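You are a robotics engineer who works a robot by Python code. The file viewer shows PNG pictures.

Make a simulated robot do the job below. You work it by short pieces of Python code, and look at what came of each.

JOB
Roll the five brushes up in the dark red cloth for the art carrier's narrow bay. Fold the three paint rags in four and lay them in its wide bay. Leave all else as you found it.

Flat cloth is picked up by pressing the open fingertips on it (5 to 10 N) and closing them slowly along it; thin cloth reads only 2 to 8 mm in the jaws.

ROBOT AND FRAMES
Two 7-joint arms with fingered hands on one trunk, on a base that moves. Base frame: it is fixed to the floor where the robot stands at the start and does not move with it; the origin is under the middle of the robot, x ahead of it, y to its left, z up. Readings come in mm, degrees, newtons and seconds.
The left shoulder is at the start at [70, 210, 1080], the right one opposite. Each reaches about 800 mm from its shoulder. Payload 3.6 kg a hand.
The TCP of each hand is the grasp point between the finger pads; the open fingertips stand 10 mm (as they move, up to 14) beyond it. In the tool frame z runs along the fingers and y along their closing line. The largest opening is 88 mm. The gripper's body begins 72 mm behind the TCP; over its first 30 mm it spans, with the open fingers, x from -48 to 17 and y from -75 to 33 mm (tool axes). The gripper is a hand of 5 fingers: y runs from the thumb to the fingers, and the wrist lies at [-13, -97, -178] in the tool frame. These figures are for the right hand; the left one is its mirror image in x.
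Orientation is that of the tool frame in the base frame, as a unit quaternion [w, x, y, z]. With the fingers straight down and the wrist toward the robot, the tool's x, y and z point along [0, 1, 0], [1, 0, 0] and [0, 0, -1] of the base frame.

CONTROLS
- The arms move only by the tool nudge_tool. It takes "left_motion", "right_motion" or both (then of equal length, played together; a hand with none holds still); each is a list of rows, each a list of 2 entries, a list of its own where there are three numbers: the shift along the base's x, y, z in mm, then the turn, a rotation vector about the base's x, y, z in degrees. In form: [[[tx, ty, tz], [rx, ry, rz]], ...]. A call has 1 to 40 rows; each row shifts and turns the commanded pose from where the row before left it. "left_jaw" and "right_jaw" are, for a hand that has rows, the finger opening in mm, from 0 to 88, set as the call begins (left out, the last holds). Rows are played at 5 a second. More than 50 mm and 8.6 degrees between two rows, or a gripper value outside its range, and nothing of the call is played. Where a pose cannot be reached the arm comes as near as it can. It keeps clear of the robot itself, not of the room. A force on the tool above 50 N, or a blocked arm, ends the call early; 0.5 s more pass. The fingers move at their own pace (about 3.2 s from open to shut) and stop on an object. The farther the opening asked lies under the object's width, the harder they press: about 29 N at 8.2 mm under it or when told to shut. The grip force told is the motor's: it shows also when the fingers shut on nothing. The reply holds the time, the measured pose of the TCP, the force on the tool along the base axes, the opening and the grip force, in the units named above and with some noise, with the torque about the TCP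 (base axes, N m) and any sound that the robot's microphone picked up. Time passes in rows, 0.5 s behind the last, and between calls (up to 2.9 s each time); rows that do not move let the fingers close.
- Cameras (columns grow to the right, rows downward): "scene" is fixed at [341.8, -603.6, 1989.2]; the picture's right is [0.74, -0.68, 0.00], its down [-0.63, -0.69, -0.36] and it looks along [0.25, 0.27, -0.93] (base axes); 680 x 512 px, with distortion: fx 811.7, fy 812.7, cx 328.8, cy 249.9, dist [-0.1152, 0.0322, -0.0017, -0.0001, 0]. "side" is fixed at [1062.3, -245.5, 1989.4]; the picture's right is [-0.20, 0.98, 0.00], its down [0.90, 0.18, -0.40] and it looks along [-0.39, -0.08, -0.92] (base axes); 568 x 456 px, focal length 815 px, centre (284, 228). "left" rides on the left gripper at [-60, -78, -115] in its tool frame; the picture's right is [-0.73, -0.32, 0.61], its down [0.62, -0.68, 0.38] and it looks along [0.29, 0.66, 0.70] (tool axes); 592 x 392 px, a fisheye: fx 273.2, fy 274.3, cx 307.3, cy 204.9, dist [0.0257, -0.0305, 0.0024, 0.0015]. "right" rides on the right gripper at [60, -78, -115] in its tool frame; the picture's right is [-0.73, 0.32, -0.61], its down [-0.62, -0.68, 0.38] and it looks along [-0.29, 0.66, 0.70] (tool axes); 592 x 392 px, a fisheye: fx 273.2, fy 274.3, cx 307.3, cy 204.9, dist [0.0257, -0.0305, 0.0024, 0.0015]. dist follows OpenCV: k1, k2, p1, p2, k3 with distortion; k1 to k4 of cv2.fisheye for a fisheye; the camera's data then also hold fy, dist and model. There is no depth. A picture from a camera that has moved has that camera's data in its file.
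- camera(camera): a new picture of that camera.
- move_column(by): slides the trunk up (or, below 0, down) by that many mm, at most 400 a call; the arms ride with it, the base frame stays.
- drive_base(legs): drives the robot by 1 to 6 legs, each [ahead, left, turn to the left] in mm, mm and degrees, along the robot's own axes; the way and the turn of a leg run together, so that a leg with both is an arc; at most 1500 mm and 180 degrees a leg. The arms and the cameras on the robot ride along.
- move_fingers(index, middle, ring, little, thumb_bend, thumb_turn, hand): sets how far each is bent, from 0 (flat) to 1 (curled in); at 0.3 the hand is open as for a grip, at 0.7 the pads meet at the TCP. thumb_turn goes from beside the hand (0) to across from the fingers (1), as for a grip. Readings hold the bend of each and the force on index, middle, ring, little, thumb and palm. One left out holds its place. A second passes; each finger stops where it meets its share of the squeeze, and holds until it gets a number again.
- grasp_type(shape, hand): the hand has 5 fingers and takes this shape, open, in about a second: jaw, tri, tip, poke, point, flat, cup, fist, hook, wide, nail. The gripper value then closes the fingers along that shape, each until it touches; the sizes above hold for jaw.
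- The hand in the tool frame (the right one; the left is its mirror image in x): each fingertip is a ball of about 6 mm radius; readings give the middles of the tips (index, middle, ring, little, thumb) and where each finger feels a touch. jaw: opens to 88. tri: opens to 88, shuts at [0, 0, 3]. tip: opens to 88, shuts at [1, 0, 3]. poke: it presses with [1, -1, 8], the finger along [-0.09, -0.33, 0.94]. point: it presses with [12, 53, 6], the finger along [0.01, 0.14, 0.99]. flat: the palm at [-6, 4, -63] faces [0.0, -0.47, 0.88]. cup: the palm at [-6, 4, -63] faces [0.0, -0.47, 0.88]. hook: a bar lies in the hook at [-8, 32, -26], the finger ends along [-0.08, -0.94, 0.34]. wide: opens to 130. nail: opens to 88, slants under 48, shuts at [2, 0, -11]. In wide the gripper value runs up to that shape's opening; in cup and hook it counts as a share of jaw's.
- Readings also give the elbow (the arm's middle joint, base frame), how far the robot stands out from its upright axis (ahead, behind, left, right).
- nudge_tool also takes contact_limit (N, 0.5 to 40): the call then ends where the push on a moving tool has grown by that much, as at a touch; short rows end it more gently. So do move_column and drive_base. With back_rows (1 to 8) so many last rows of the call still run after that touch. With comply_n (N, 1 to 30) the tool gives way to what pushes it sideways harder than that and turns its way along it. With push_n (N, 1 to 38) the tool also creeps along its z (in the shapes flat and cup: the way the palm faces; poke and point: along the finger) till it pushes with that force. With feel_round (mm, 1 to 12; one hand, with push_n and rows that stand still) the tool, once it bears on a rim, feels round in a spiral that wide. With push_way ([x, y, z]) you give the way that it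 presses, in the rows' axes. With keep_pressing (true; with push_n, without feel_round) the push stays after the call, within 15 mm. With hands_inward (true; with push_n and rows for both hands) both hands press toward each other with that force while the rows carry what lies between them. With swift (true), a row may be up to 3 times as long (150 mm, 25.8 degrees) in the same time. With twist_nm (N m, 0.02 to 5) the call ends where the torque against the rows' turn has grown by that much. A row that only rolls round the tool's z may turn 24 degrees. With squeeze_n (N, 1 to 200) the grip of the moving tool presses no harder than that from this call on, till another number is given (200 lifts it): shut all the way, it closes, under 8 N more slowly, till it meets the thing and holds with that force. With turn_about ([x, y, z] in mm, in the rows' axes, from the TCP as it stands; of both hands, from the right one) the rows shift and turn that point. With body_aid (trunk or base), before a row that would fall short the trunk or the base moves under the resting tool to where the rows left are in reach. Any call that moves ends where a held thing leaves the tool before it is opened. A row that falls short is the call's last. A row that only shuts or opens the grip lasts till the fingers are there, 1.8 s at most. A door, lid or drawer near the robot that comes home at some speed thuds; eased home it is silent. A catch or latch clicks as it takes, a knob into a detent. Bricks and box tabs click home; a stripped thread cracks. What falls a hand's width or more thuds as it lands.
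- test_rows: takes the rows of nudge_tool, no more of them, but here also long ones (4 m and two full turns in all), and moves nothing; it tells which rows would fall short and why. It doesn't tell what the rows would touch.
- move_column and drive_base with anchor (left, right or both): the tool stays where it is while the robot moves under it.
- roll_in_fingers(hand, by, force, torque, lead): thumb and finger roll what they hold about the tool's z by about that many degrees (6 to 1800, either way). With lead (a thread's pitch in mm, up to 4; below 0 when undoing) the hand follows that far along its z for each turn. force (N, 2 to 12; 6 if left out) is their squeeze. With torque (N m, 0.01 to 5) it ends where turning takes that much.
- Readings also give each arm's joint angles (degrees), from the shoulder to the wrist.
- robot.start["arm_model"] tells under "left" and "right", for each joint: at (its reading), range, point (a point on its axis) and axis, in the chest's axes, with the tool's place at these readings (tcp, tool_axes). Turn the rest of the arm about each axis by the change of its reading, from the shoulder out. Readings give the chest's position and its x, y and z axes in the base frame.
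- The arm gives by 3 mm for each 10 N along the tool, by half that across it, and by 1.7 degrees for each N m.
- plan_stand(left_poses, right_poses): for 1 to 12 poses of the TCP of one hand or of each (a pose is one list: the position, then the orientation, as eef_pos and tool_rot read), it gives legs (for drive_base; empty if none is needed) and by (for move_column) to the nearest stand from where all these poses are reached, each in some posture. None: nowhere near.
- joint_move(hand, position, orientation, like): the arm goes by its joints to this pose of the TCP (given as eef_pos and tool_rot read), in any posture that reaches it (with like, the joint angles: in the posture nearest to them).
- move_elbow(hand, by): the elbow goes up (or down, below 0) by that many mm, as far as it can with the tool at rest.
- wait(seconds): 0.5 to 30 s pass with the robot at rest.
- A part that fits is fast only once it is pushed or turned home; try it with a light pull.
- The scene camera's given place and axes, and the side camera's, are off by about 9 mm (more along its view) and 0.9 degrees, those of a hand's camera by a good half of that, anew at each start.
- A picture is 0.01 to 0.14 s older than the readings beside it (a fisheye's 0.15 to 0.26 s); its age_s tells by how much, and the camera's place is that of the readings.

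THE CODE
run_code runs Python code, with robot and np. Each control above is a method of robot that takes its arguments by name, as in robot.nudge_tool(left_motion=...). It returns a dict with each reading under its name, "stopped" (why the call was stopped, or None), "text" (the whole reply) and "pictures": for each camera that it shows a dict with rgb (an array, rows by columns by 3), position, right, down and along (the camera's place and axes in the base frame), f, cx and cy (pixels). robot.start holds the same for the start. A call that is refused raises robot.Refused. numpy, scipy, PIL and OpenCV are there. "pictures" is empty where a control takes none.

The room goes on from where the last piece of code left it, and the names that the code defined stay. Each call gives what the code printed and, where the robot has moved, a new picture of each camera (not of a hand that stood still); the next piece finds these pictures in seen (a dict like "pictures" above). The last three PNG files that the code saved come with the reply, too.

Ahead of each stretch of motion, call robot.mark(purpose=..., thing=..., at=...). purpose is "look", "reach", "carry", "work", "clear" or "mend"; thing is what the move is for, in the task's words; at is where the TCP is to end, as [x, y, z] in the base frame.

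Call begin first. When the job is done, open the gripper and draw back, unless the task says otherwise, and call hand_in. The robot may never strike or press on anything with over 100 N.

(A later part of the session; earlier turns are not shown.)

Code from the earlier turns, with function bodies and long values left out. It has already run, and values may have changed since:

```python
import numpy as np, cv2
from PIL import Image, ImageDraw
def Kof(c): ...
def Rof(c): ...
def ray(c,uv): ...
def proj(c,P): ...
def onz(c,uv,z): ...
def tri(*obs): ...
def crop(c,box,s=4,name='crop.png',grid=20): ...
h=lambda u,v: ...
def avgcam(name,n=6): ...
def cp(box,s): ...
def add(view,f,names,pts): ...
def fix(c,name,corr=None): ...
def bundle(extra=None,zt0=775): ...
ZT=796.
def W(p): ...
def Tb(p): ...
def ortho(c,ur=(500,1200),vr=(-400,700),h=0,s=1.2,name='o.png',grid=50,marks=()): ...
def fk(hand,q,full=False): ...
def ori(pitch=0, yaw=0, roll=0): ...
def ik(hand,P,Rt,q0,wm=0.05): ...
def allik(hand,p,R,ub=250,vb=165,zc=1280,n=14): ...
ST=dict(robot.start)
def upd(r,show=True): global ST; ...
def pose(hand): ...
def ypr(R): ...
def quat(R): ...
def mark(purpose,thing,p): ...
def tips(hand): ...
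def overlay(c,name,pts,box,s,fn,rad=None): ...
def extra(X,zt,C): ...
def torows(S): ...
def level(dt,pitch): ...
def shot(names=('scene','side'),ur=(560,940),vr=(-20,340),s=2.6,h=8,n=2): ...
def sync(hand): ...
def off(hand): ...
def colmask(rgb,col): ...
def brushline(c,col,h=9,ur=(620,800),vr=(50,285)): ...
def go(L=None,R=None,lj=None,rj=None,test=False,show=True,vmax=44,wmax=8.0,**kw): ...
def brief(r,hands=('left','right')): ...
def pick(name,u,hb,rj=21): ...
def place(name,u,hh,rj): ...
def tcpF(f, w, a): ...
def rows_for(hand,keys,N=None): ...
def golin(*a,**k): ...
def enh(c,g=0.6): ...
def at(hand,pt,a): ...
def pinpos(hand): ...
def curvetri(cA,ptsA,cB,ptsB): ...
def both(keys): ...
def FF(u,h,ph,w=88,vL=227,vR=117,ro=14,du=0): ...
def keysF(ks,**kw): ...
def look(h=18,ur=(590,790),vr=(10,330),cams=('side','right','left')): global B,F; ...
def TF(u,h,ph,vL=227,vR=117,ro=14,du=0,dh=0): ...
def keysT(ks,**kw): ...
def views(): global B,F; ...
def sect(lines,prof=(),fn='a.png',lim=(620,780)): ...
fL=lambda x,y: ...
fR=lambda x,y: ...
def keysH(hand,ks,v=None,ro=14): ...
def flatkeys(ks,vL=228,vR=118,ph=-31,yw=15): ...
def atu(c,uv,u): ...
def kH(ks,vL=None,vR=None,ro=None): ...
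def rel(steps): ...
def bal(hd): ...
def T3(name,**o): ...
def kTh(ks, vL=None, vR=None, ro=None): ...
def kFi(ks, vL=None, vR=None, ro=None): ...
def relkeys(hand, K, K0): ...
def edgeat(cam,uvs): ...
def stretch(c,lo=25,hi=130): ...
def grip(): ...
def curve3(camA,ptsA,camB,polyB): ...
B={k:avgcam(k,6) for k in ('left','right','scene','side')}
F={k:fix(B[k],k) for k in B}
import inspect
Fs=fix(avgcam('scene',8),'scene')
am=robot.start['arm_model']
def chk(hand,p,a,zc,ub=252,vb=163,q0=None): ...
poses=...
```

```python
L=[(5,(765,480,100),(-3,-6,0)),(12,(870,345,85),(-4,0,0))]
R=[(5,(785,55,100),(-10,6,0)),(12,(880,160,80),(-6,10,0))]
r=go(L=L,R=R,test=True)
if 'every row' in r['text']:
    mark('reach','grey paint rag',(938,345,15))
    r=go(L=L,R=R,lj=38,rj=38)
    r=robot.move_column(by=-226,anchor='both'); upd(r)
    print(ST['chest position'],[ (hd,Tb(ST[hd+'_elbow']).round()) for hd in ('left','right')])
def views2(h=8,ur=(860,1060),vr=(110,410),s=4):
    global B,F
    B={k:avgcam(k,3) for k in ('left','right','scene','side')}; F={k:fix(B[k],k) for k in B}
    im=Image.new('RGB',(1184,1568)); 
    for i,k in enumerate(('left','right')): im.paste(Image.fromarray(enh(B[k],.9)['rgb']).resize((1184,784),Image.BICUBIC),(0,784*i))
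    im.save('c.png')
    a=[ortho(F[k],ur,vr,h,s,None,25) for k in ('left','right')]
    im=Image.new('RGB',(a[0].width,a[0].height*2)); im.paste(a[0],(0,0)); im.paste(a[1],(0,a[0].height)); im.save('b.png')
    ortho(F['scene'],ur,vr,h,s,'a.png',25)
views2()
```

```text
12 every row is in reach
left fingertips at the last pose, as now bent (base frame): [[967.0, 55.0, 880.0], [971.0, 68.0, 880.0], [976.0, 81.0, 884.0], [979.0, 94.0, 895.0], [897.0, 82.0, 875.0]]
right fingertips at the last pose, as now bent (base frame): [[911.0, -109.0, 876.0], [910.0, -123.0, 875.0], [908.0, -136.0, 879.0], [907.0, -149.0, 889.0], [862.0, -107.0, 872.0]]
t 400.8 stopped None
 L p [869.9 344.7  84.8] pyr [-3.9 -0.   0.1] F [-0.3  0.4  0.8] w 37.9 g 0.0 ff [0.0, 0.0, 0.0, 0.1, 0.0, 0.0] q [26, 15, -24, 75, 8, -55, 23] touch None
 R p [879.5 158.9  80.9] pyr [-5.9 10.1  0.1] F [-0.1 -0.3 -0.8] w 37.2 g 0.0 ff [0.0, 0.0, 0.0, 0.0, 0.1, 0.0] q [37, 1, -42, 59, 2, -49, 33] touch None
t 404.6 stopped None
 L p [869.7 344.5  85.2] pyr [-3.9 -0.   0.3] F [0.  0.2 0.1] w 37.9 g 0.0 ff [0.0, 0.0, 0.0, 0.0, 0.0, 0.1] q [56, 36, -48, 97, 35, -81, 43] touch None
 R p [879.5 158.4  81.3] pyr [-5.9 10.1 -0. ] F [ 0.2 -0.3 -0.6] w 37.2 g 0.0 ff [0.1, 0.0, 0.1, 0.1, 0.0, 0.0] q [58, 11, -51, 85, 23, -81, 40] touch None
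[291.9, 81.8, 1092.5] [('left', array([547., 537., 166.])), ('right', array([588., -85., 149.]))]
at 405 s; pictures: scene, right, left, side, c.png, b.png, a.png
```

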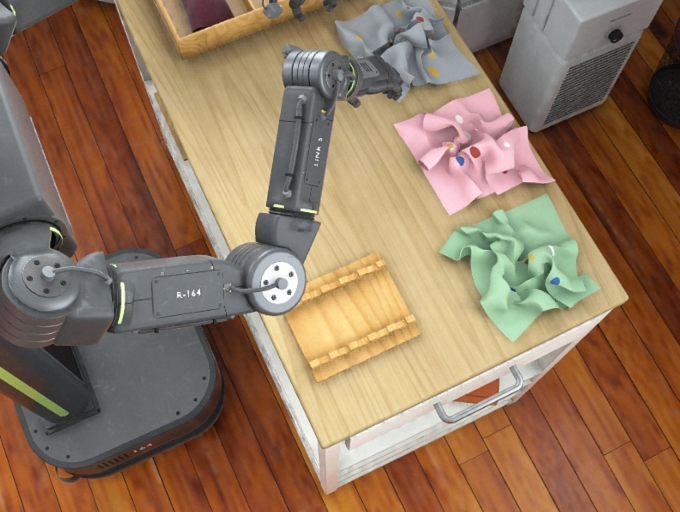

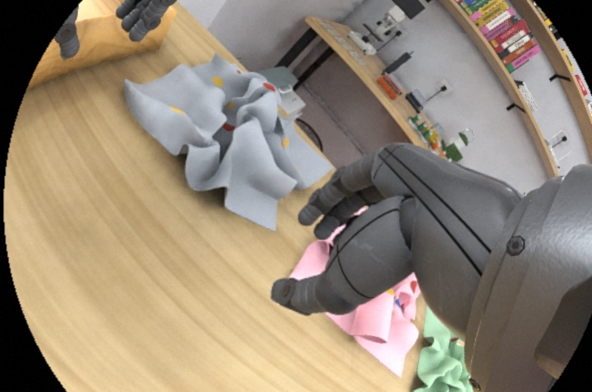

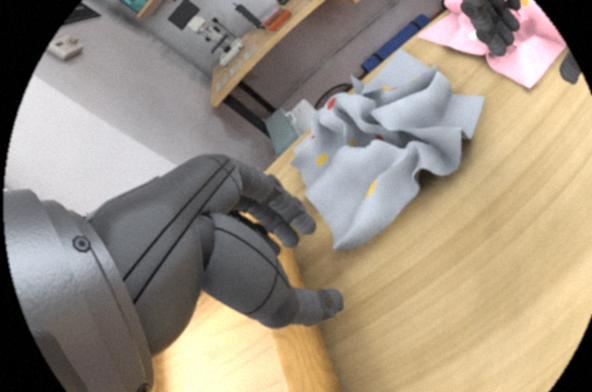

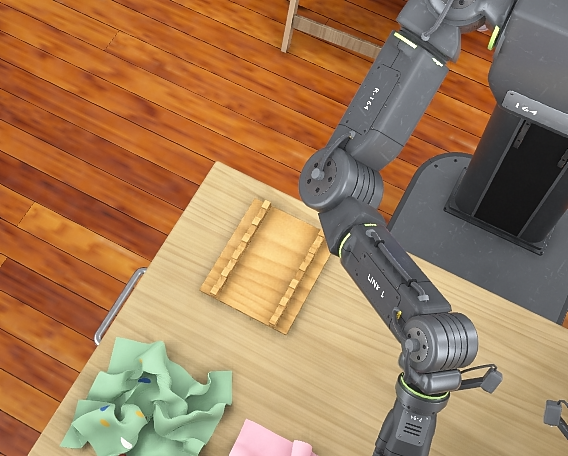

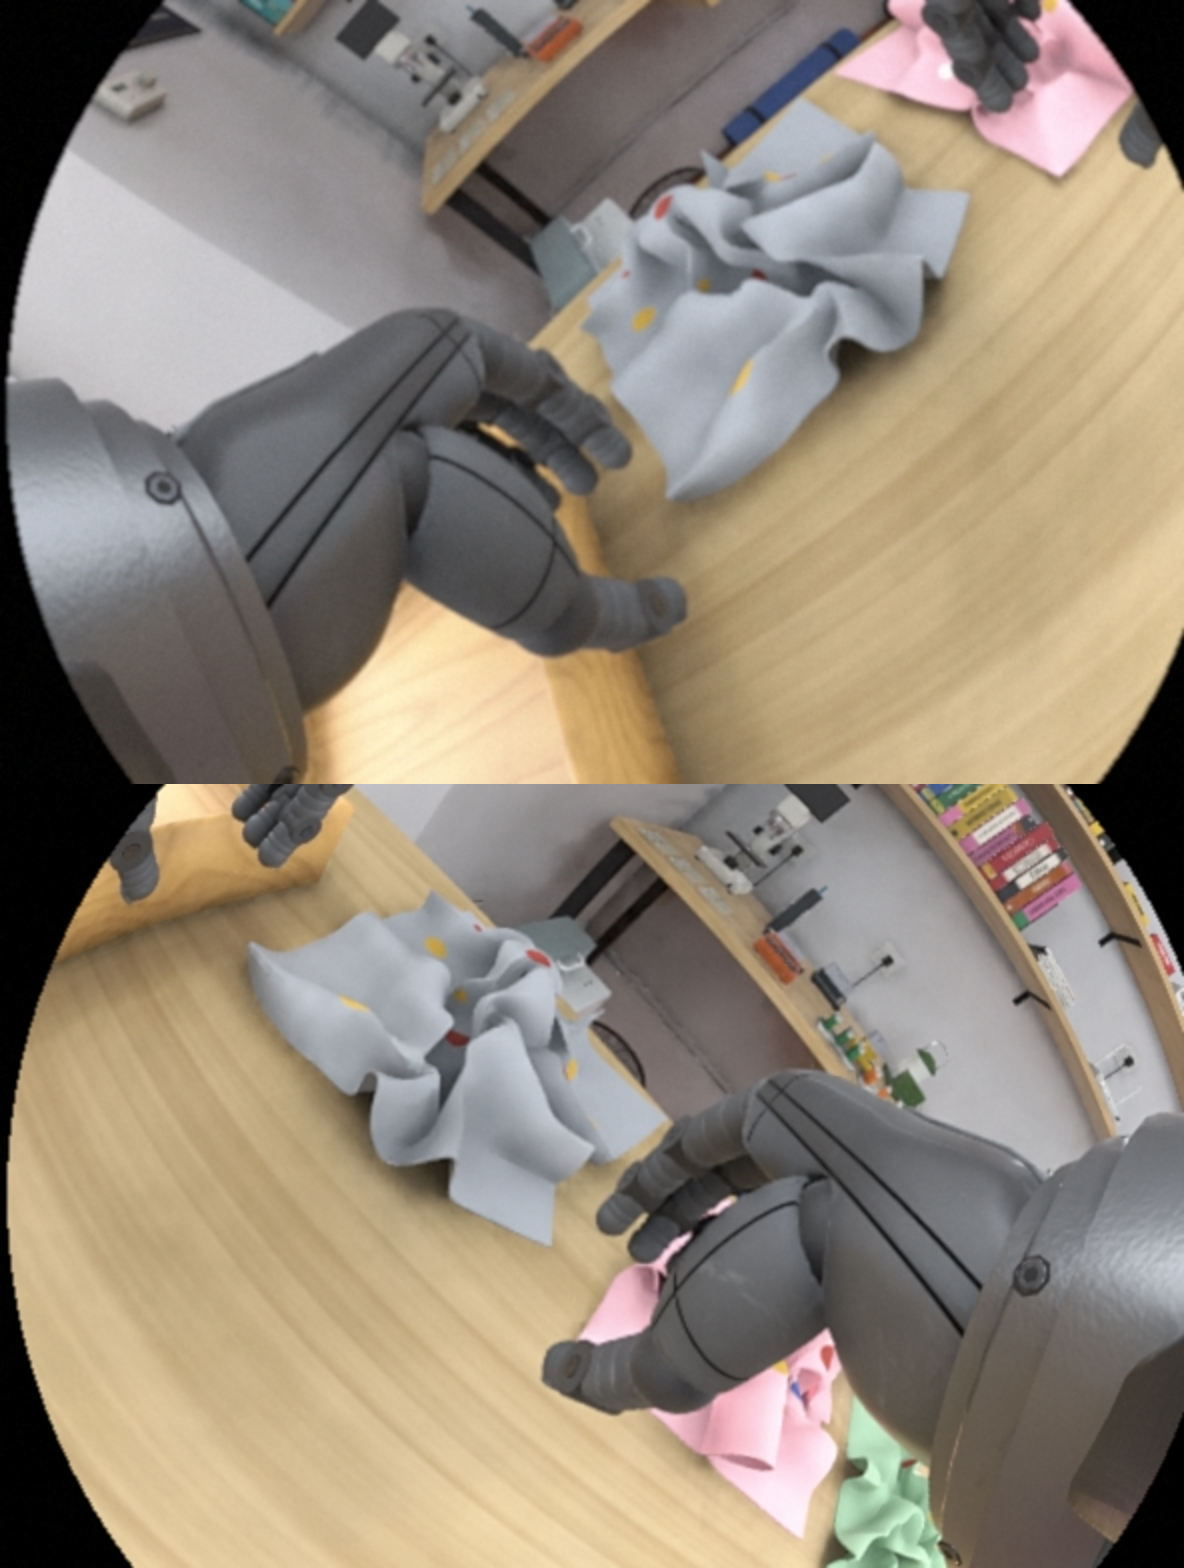

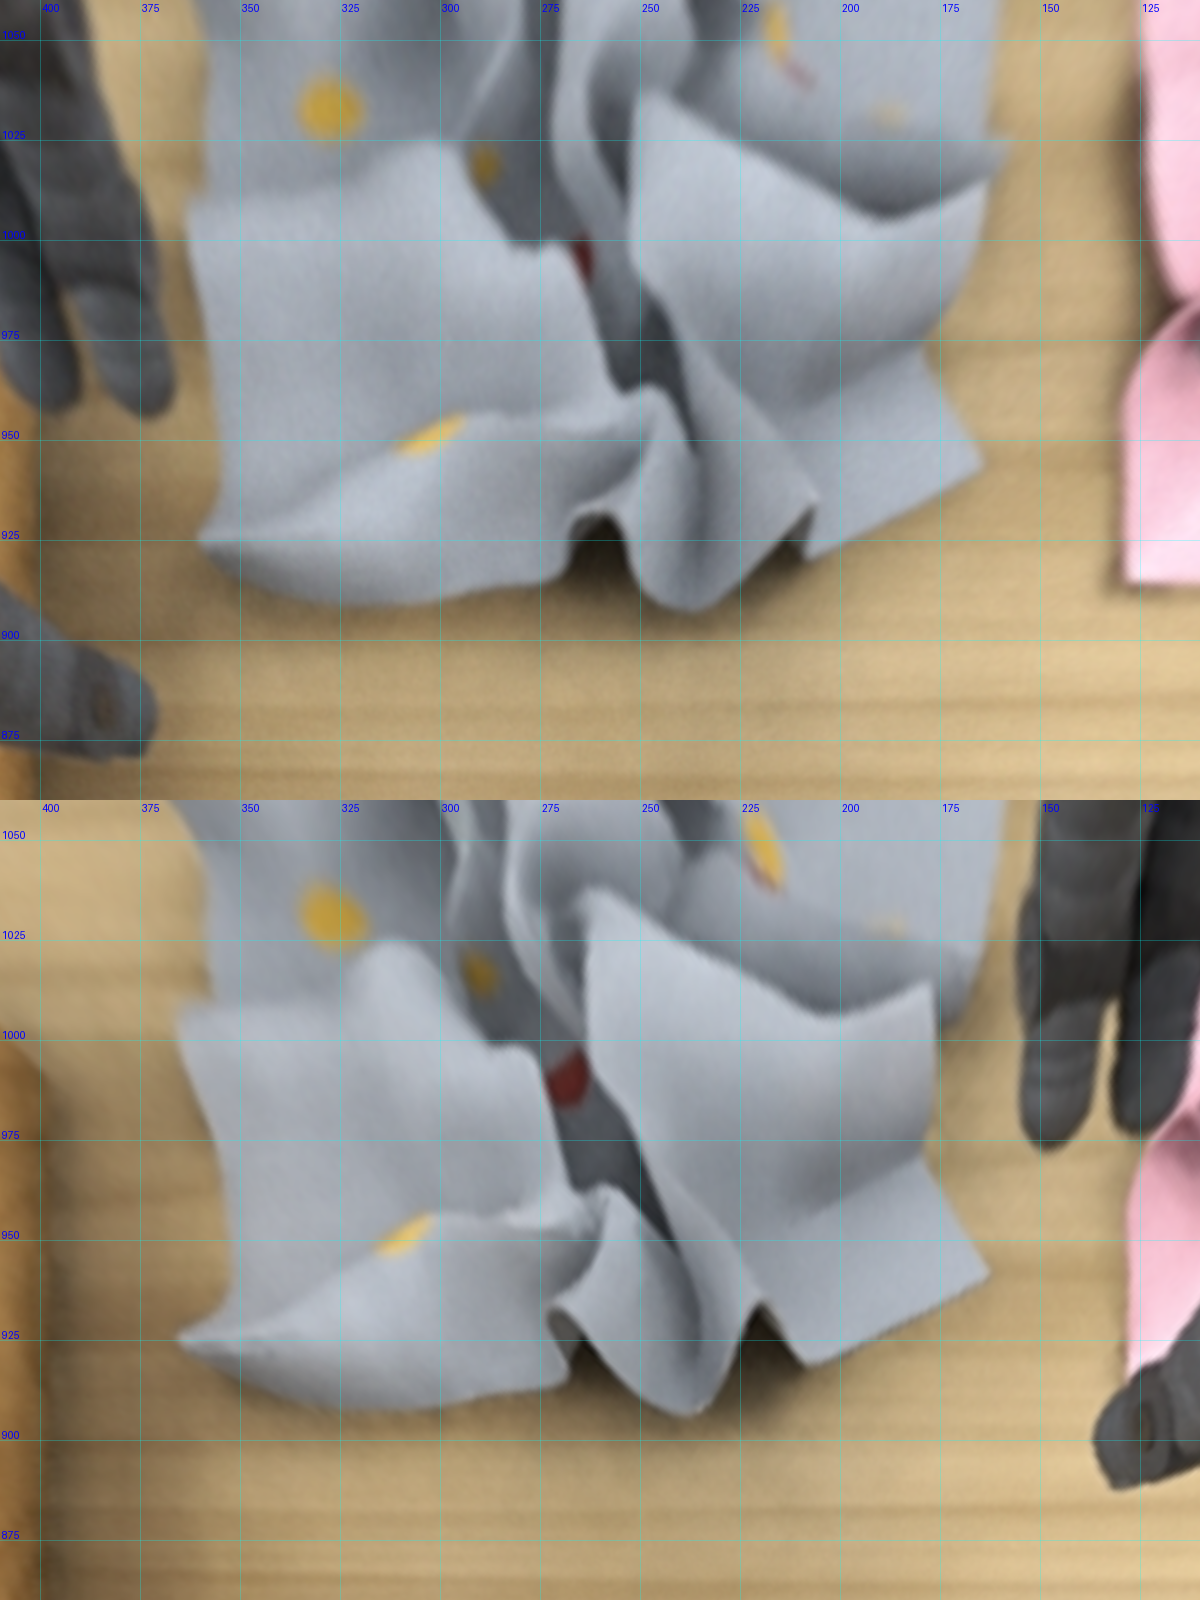

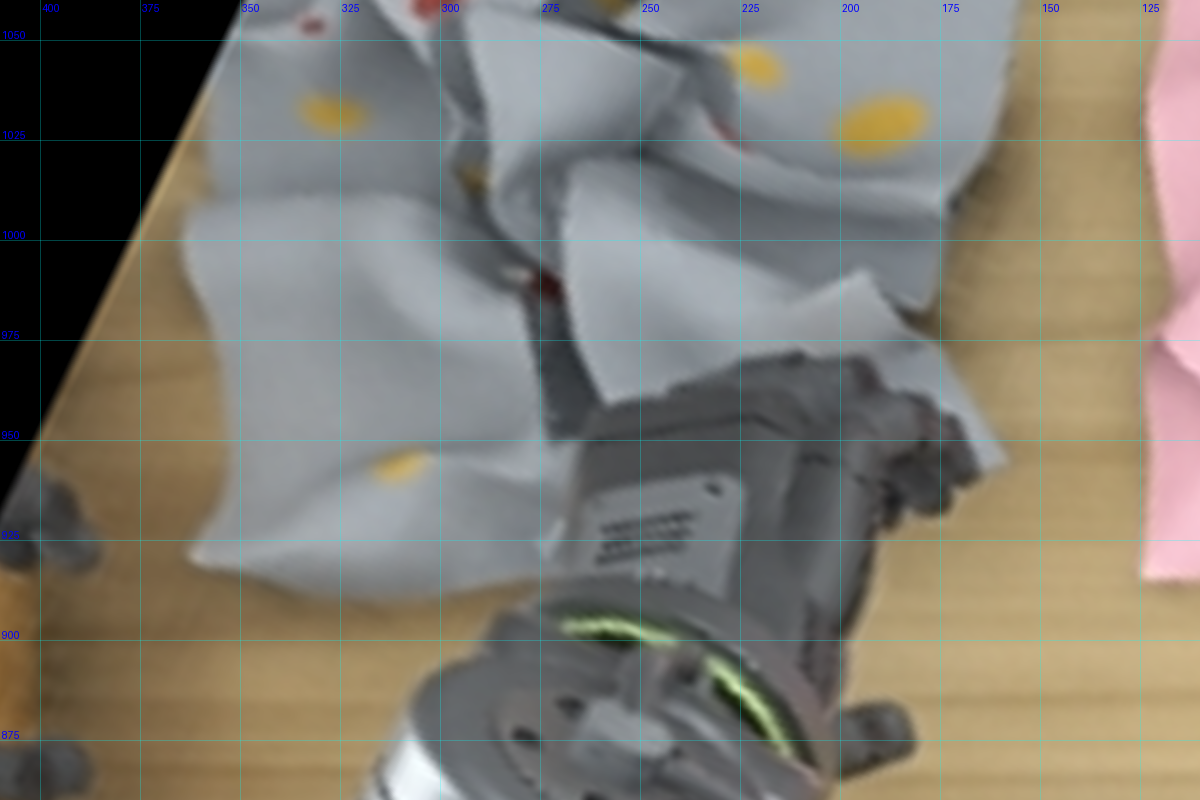

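```python
pL=(929,340); aL=(-0.5,8,0); pR=(955.5,186); aR=(-0.5,25,0)
L=[(5,(920,341,52),(-1.5,6,0)),(9,(*pL,20),aL)]
R=[(5,(944,182,55),(-1.5,21,0)),(9,(*pR,20),aR)]
r=go(L=L,R=R,test=True)
if 'every row' in r['text']:
    r=go(L=L,R=R,lj=31,rj=31)
    print(tips('left').round(1)); print(tips('right').round(1))
    views2()
```

```text
9 every row is in reach
left fingertips at the last pose, as now bent (base frame): [[1012.0, 39.0, 813.0], [1014.0, 53.0, 813.0], [1016.0, 67.0, 816.0], [1020.0, 78.0, 826.0], [962.0, 53.0, 813.0]]
right fingertips at the last pose, as now bent (base frame): [[991.0, -100.0, 814.0], [993.0, -115.0, 813.0], [995.0, -128.0, 817.0], [998.0, -140.0, 827.0], [941.0, -112.0, 814.0]]
t 407.5 stopped None
 L p [928.9 339.2  20.2] pyr [-0.4  8.1 -0. ] F [-0.8  0.1  1.1] w 30.5 g 0.2 ff [0.0, 0.0, 0.1, 0.0, 0.1, 0.0] q [64, 28, -62, 73, 36, -70, 50] touch None
 R p [955.6 184.4  20.9] pyr [-0.5 25.2  0.1] F [ 0.5 -0.2 -1. ] w 31.2 g 0.1 ff [0.0, 0.1, 0.0, 0.1, 0.1, 0.0] q [70, -1, -60, 39, 48, -55, 11] touch None
[[950.5 337.3  17.8]
 [949.1 350.6  17.4]
 [947.6 364.9  20.4]
 [947.6 377.3  30.4]
 [907.  336.2  17. ]]
[[973.1 197.2  17.8]
 [978.8 185.2  18.2]
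 [985.4 173.1  20.9]
 [992.4 162.1  30.7]
 [935.6 174.8  17.9]]
at 407 s; pictures: scene, right, left, side, c.png, b.png, a.png
```

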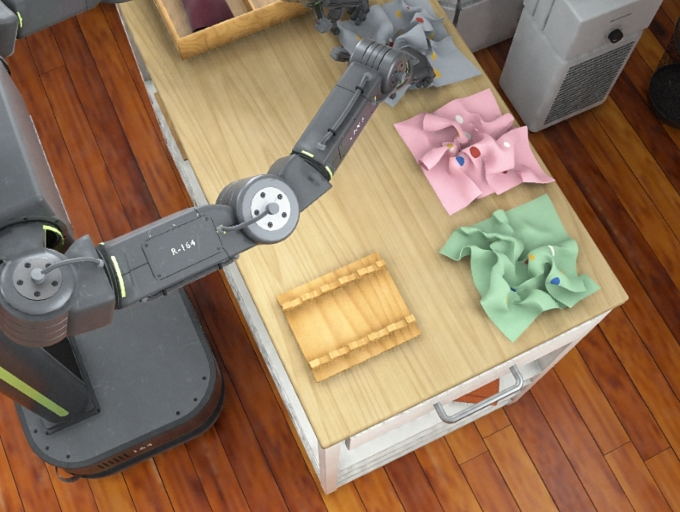

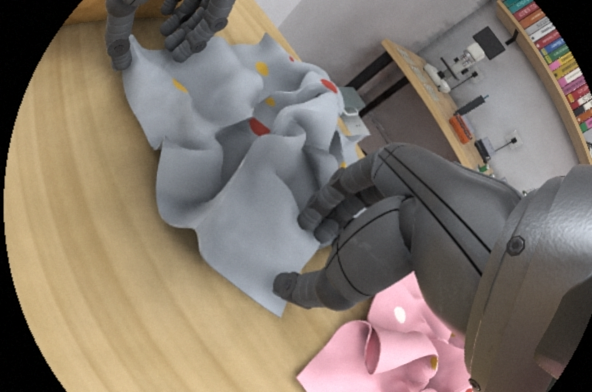

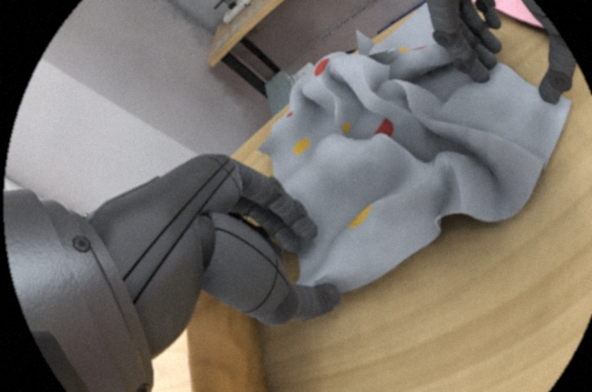

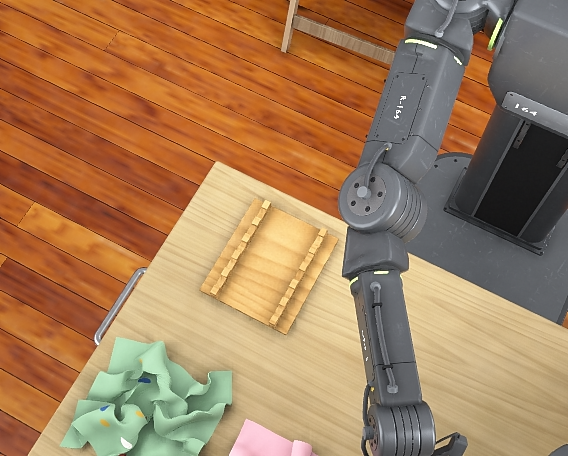

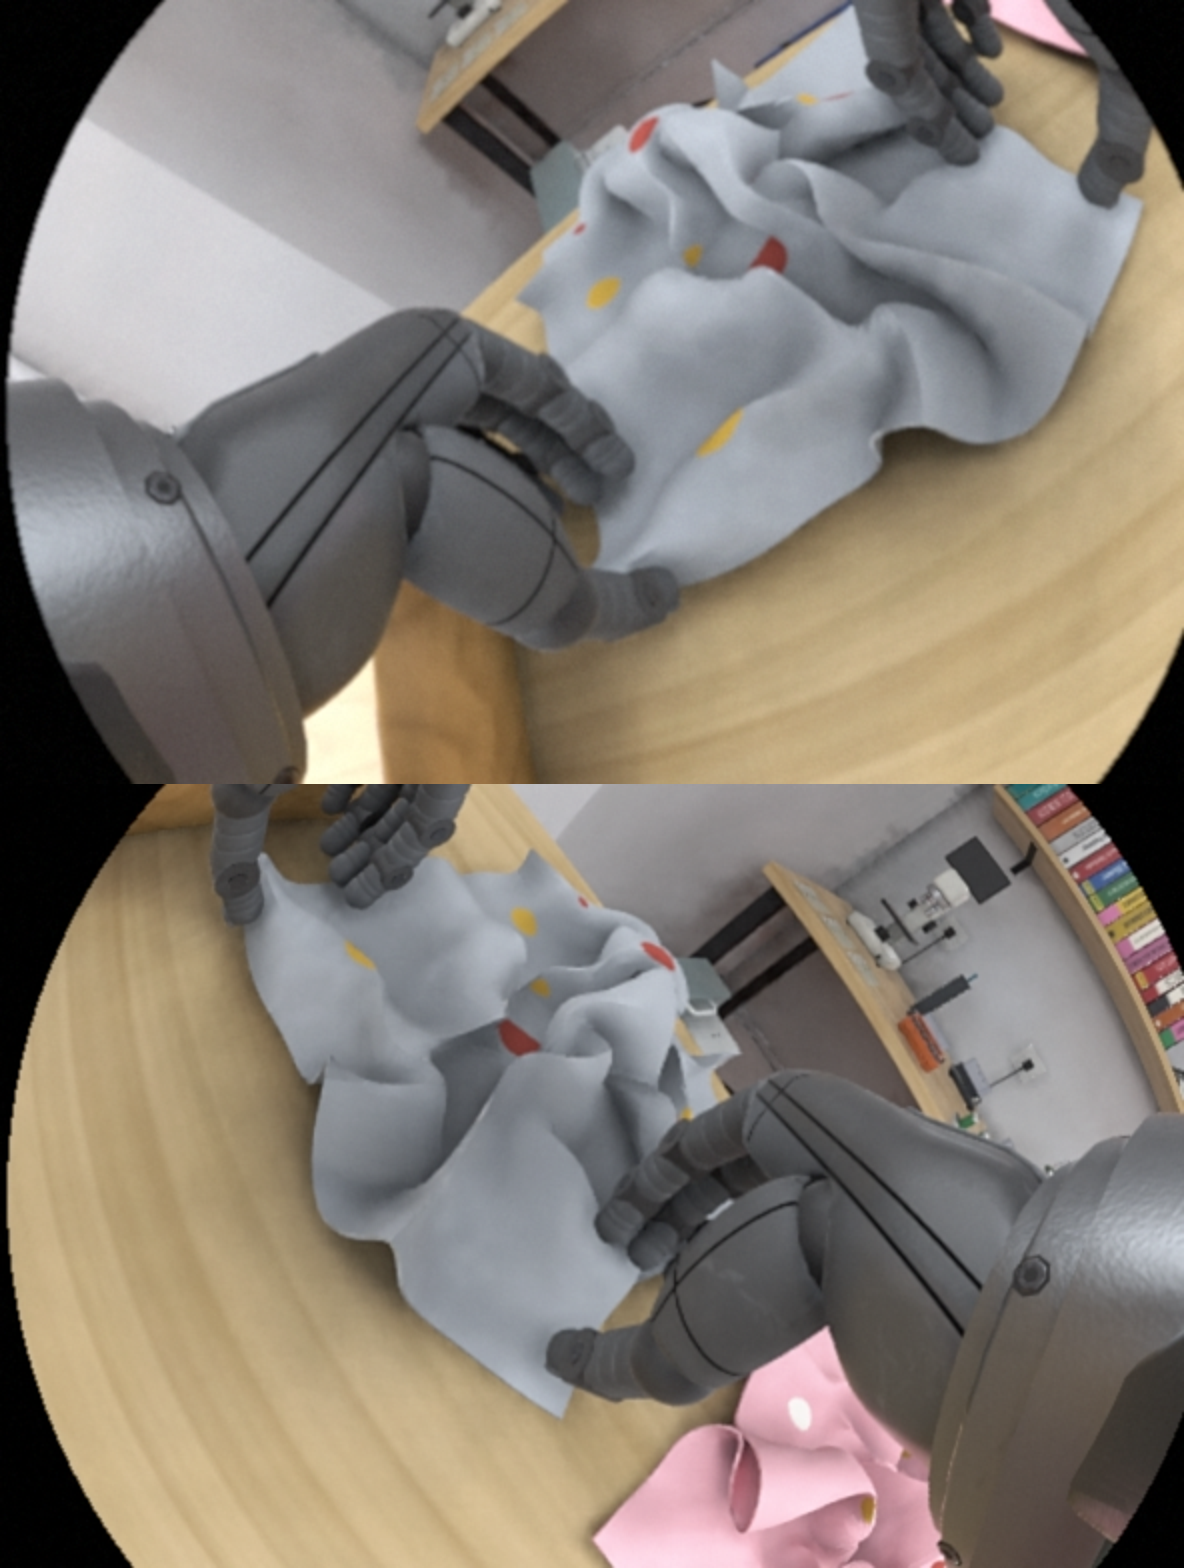

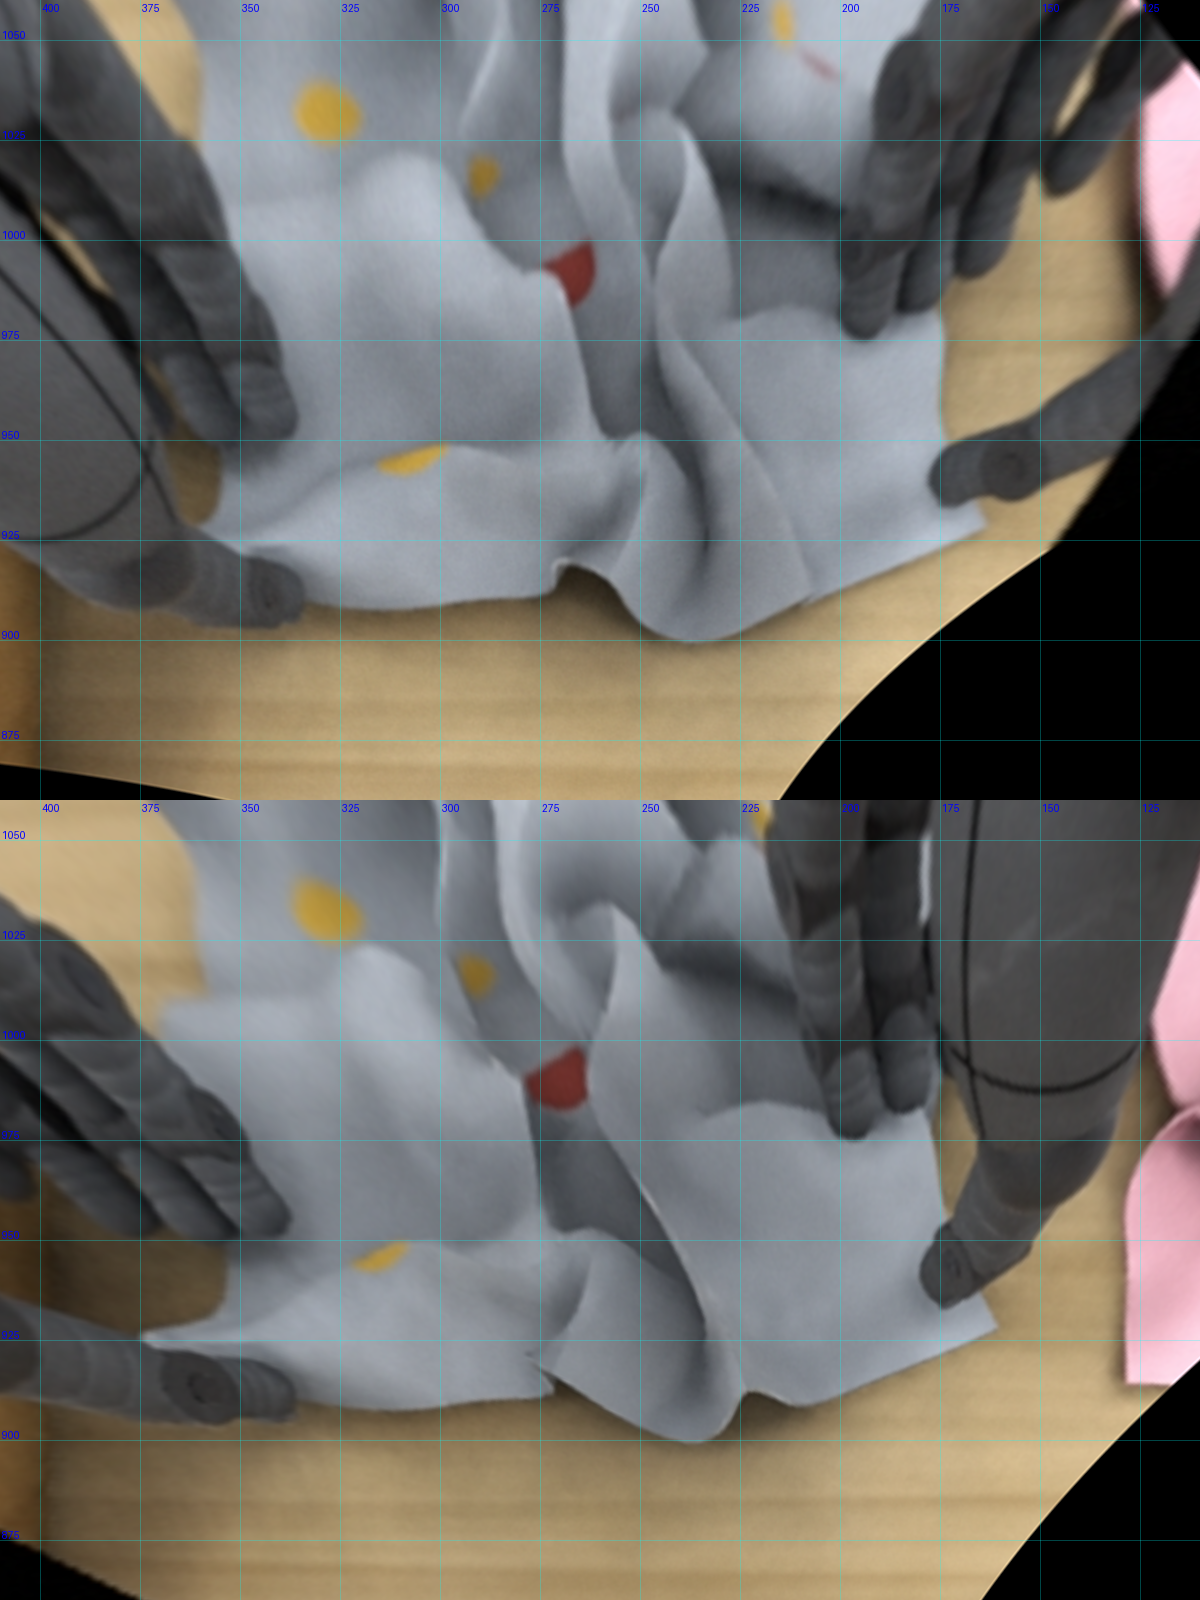

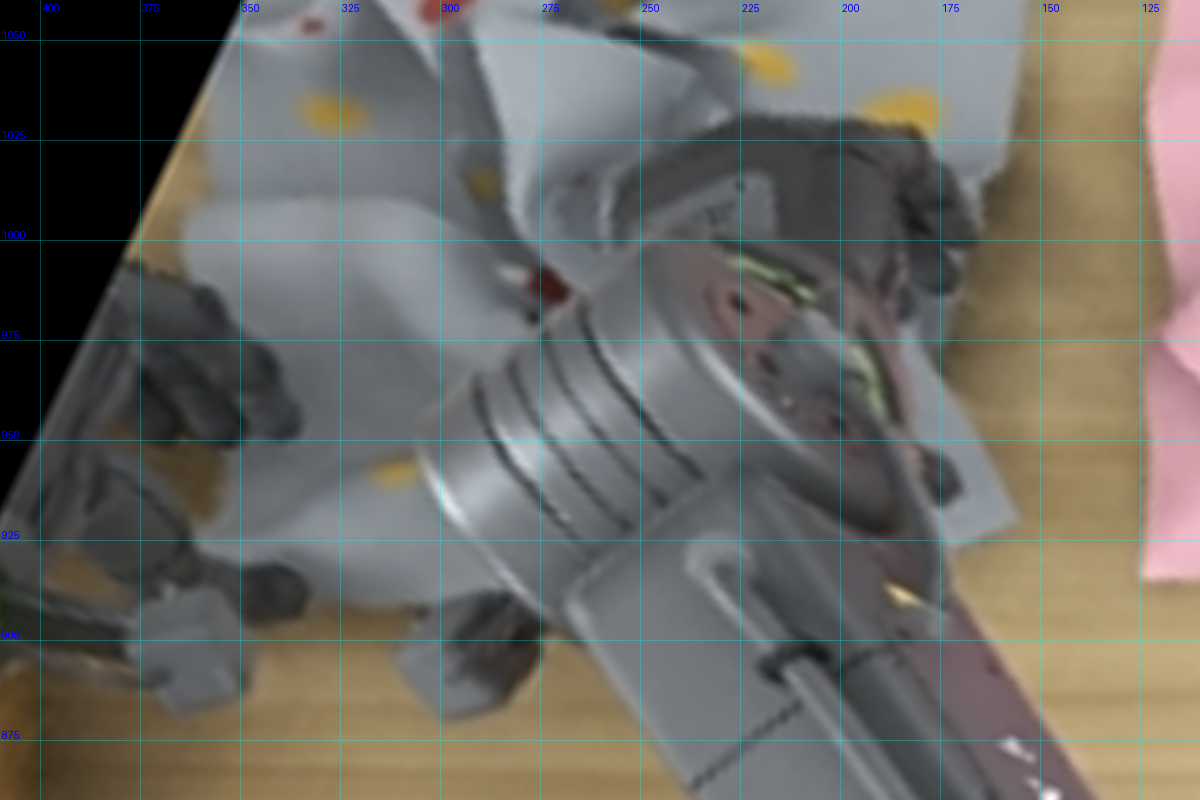

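```python
Z3=lambda n:[[[0,0,0],[0,0,0]]]*n
mark('work','grey paint rag',(929,340,14))
r=robot.nudge_tool(left_motion=rel([(1,0,-2),(1,0,-2)])+Z3(3),right_motion=rel([(-1,2,-2),(-1,2,-2)])+Z3(3),push_n=6); upd(r)
r=robot.nudge_tool(left_motion=Z3(4),right_motion=Z3(4),left_jaw=14,right_jaw=14,push_n=6); upd(r); sync('left'); sync('right'); grip()
views2(12)
```

```text
t 409.1 stopped None
 L p [930.6 339.2  14.9] pyr [-0.6  8.  -0. ] F [-0.5  0.3  3.7] w 30.2 g 0.1 ff [0.1, 0.1, 0.0, 0.1, 0.1, 0.0] q [63, 28, -62, 71, 36, -69, 49] touch None
 R p [952.8 187.5  15.6] pyr [-0.9 25.2  0. ] F [ 1.5 -2.6  7.4] w 30.2 g 0.1 ff [0.1, 0.0, 0.0, 0.0, 0.1, 0.0] q [70, -2, -61, 39, 47, -54, 12] touch None
t 411.8 stopped None
 L p [930.7 339.5  14.6] pyr [-0.6  8.1 -0. ] F [ 0.3 -0.   6.1] w 7.2 g 0.7 ff [0.0, 0.1, 0.0, 0.0, 0.0, 0.0] q [63, 28, -62, 72, 35, -69, 49] touch None
 R p [953.5 188.6  15.3] pyr [-0.7 25.2  0.1] F [ 2.4 -0.1  5.6] w 5.8 g 0.3 ff [0.1, 0.0, 0.1, 0.0, 0.1, 0.0] q [70, -2, -60, 38, 48, -54, 11] touch None
left 16.3 [[-5.0, 6.8, 3.2], [9.1, 10.4, 2.9], [22.4, 4.2, 0.4], [0.4, -8.5, 1.6]]
right 15.6 [[4.2, 5.9, 2.9], [-9.0, 9.5, 3.4], [-22.6, 3.0, 0.2], [-1.0, -8.8, 1.8]]
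at 412 s; pictures: scene, right, left, side, c.png, b.png, a.png
```

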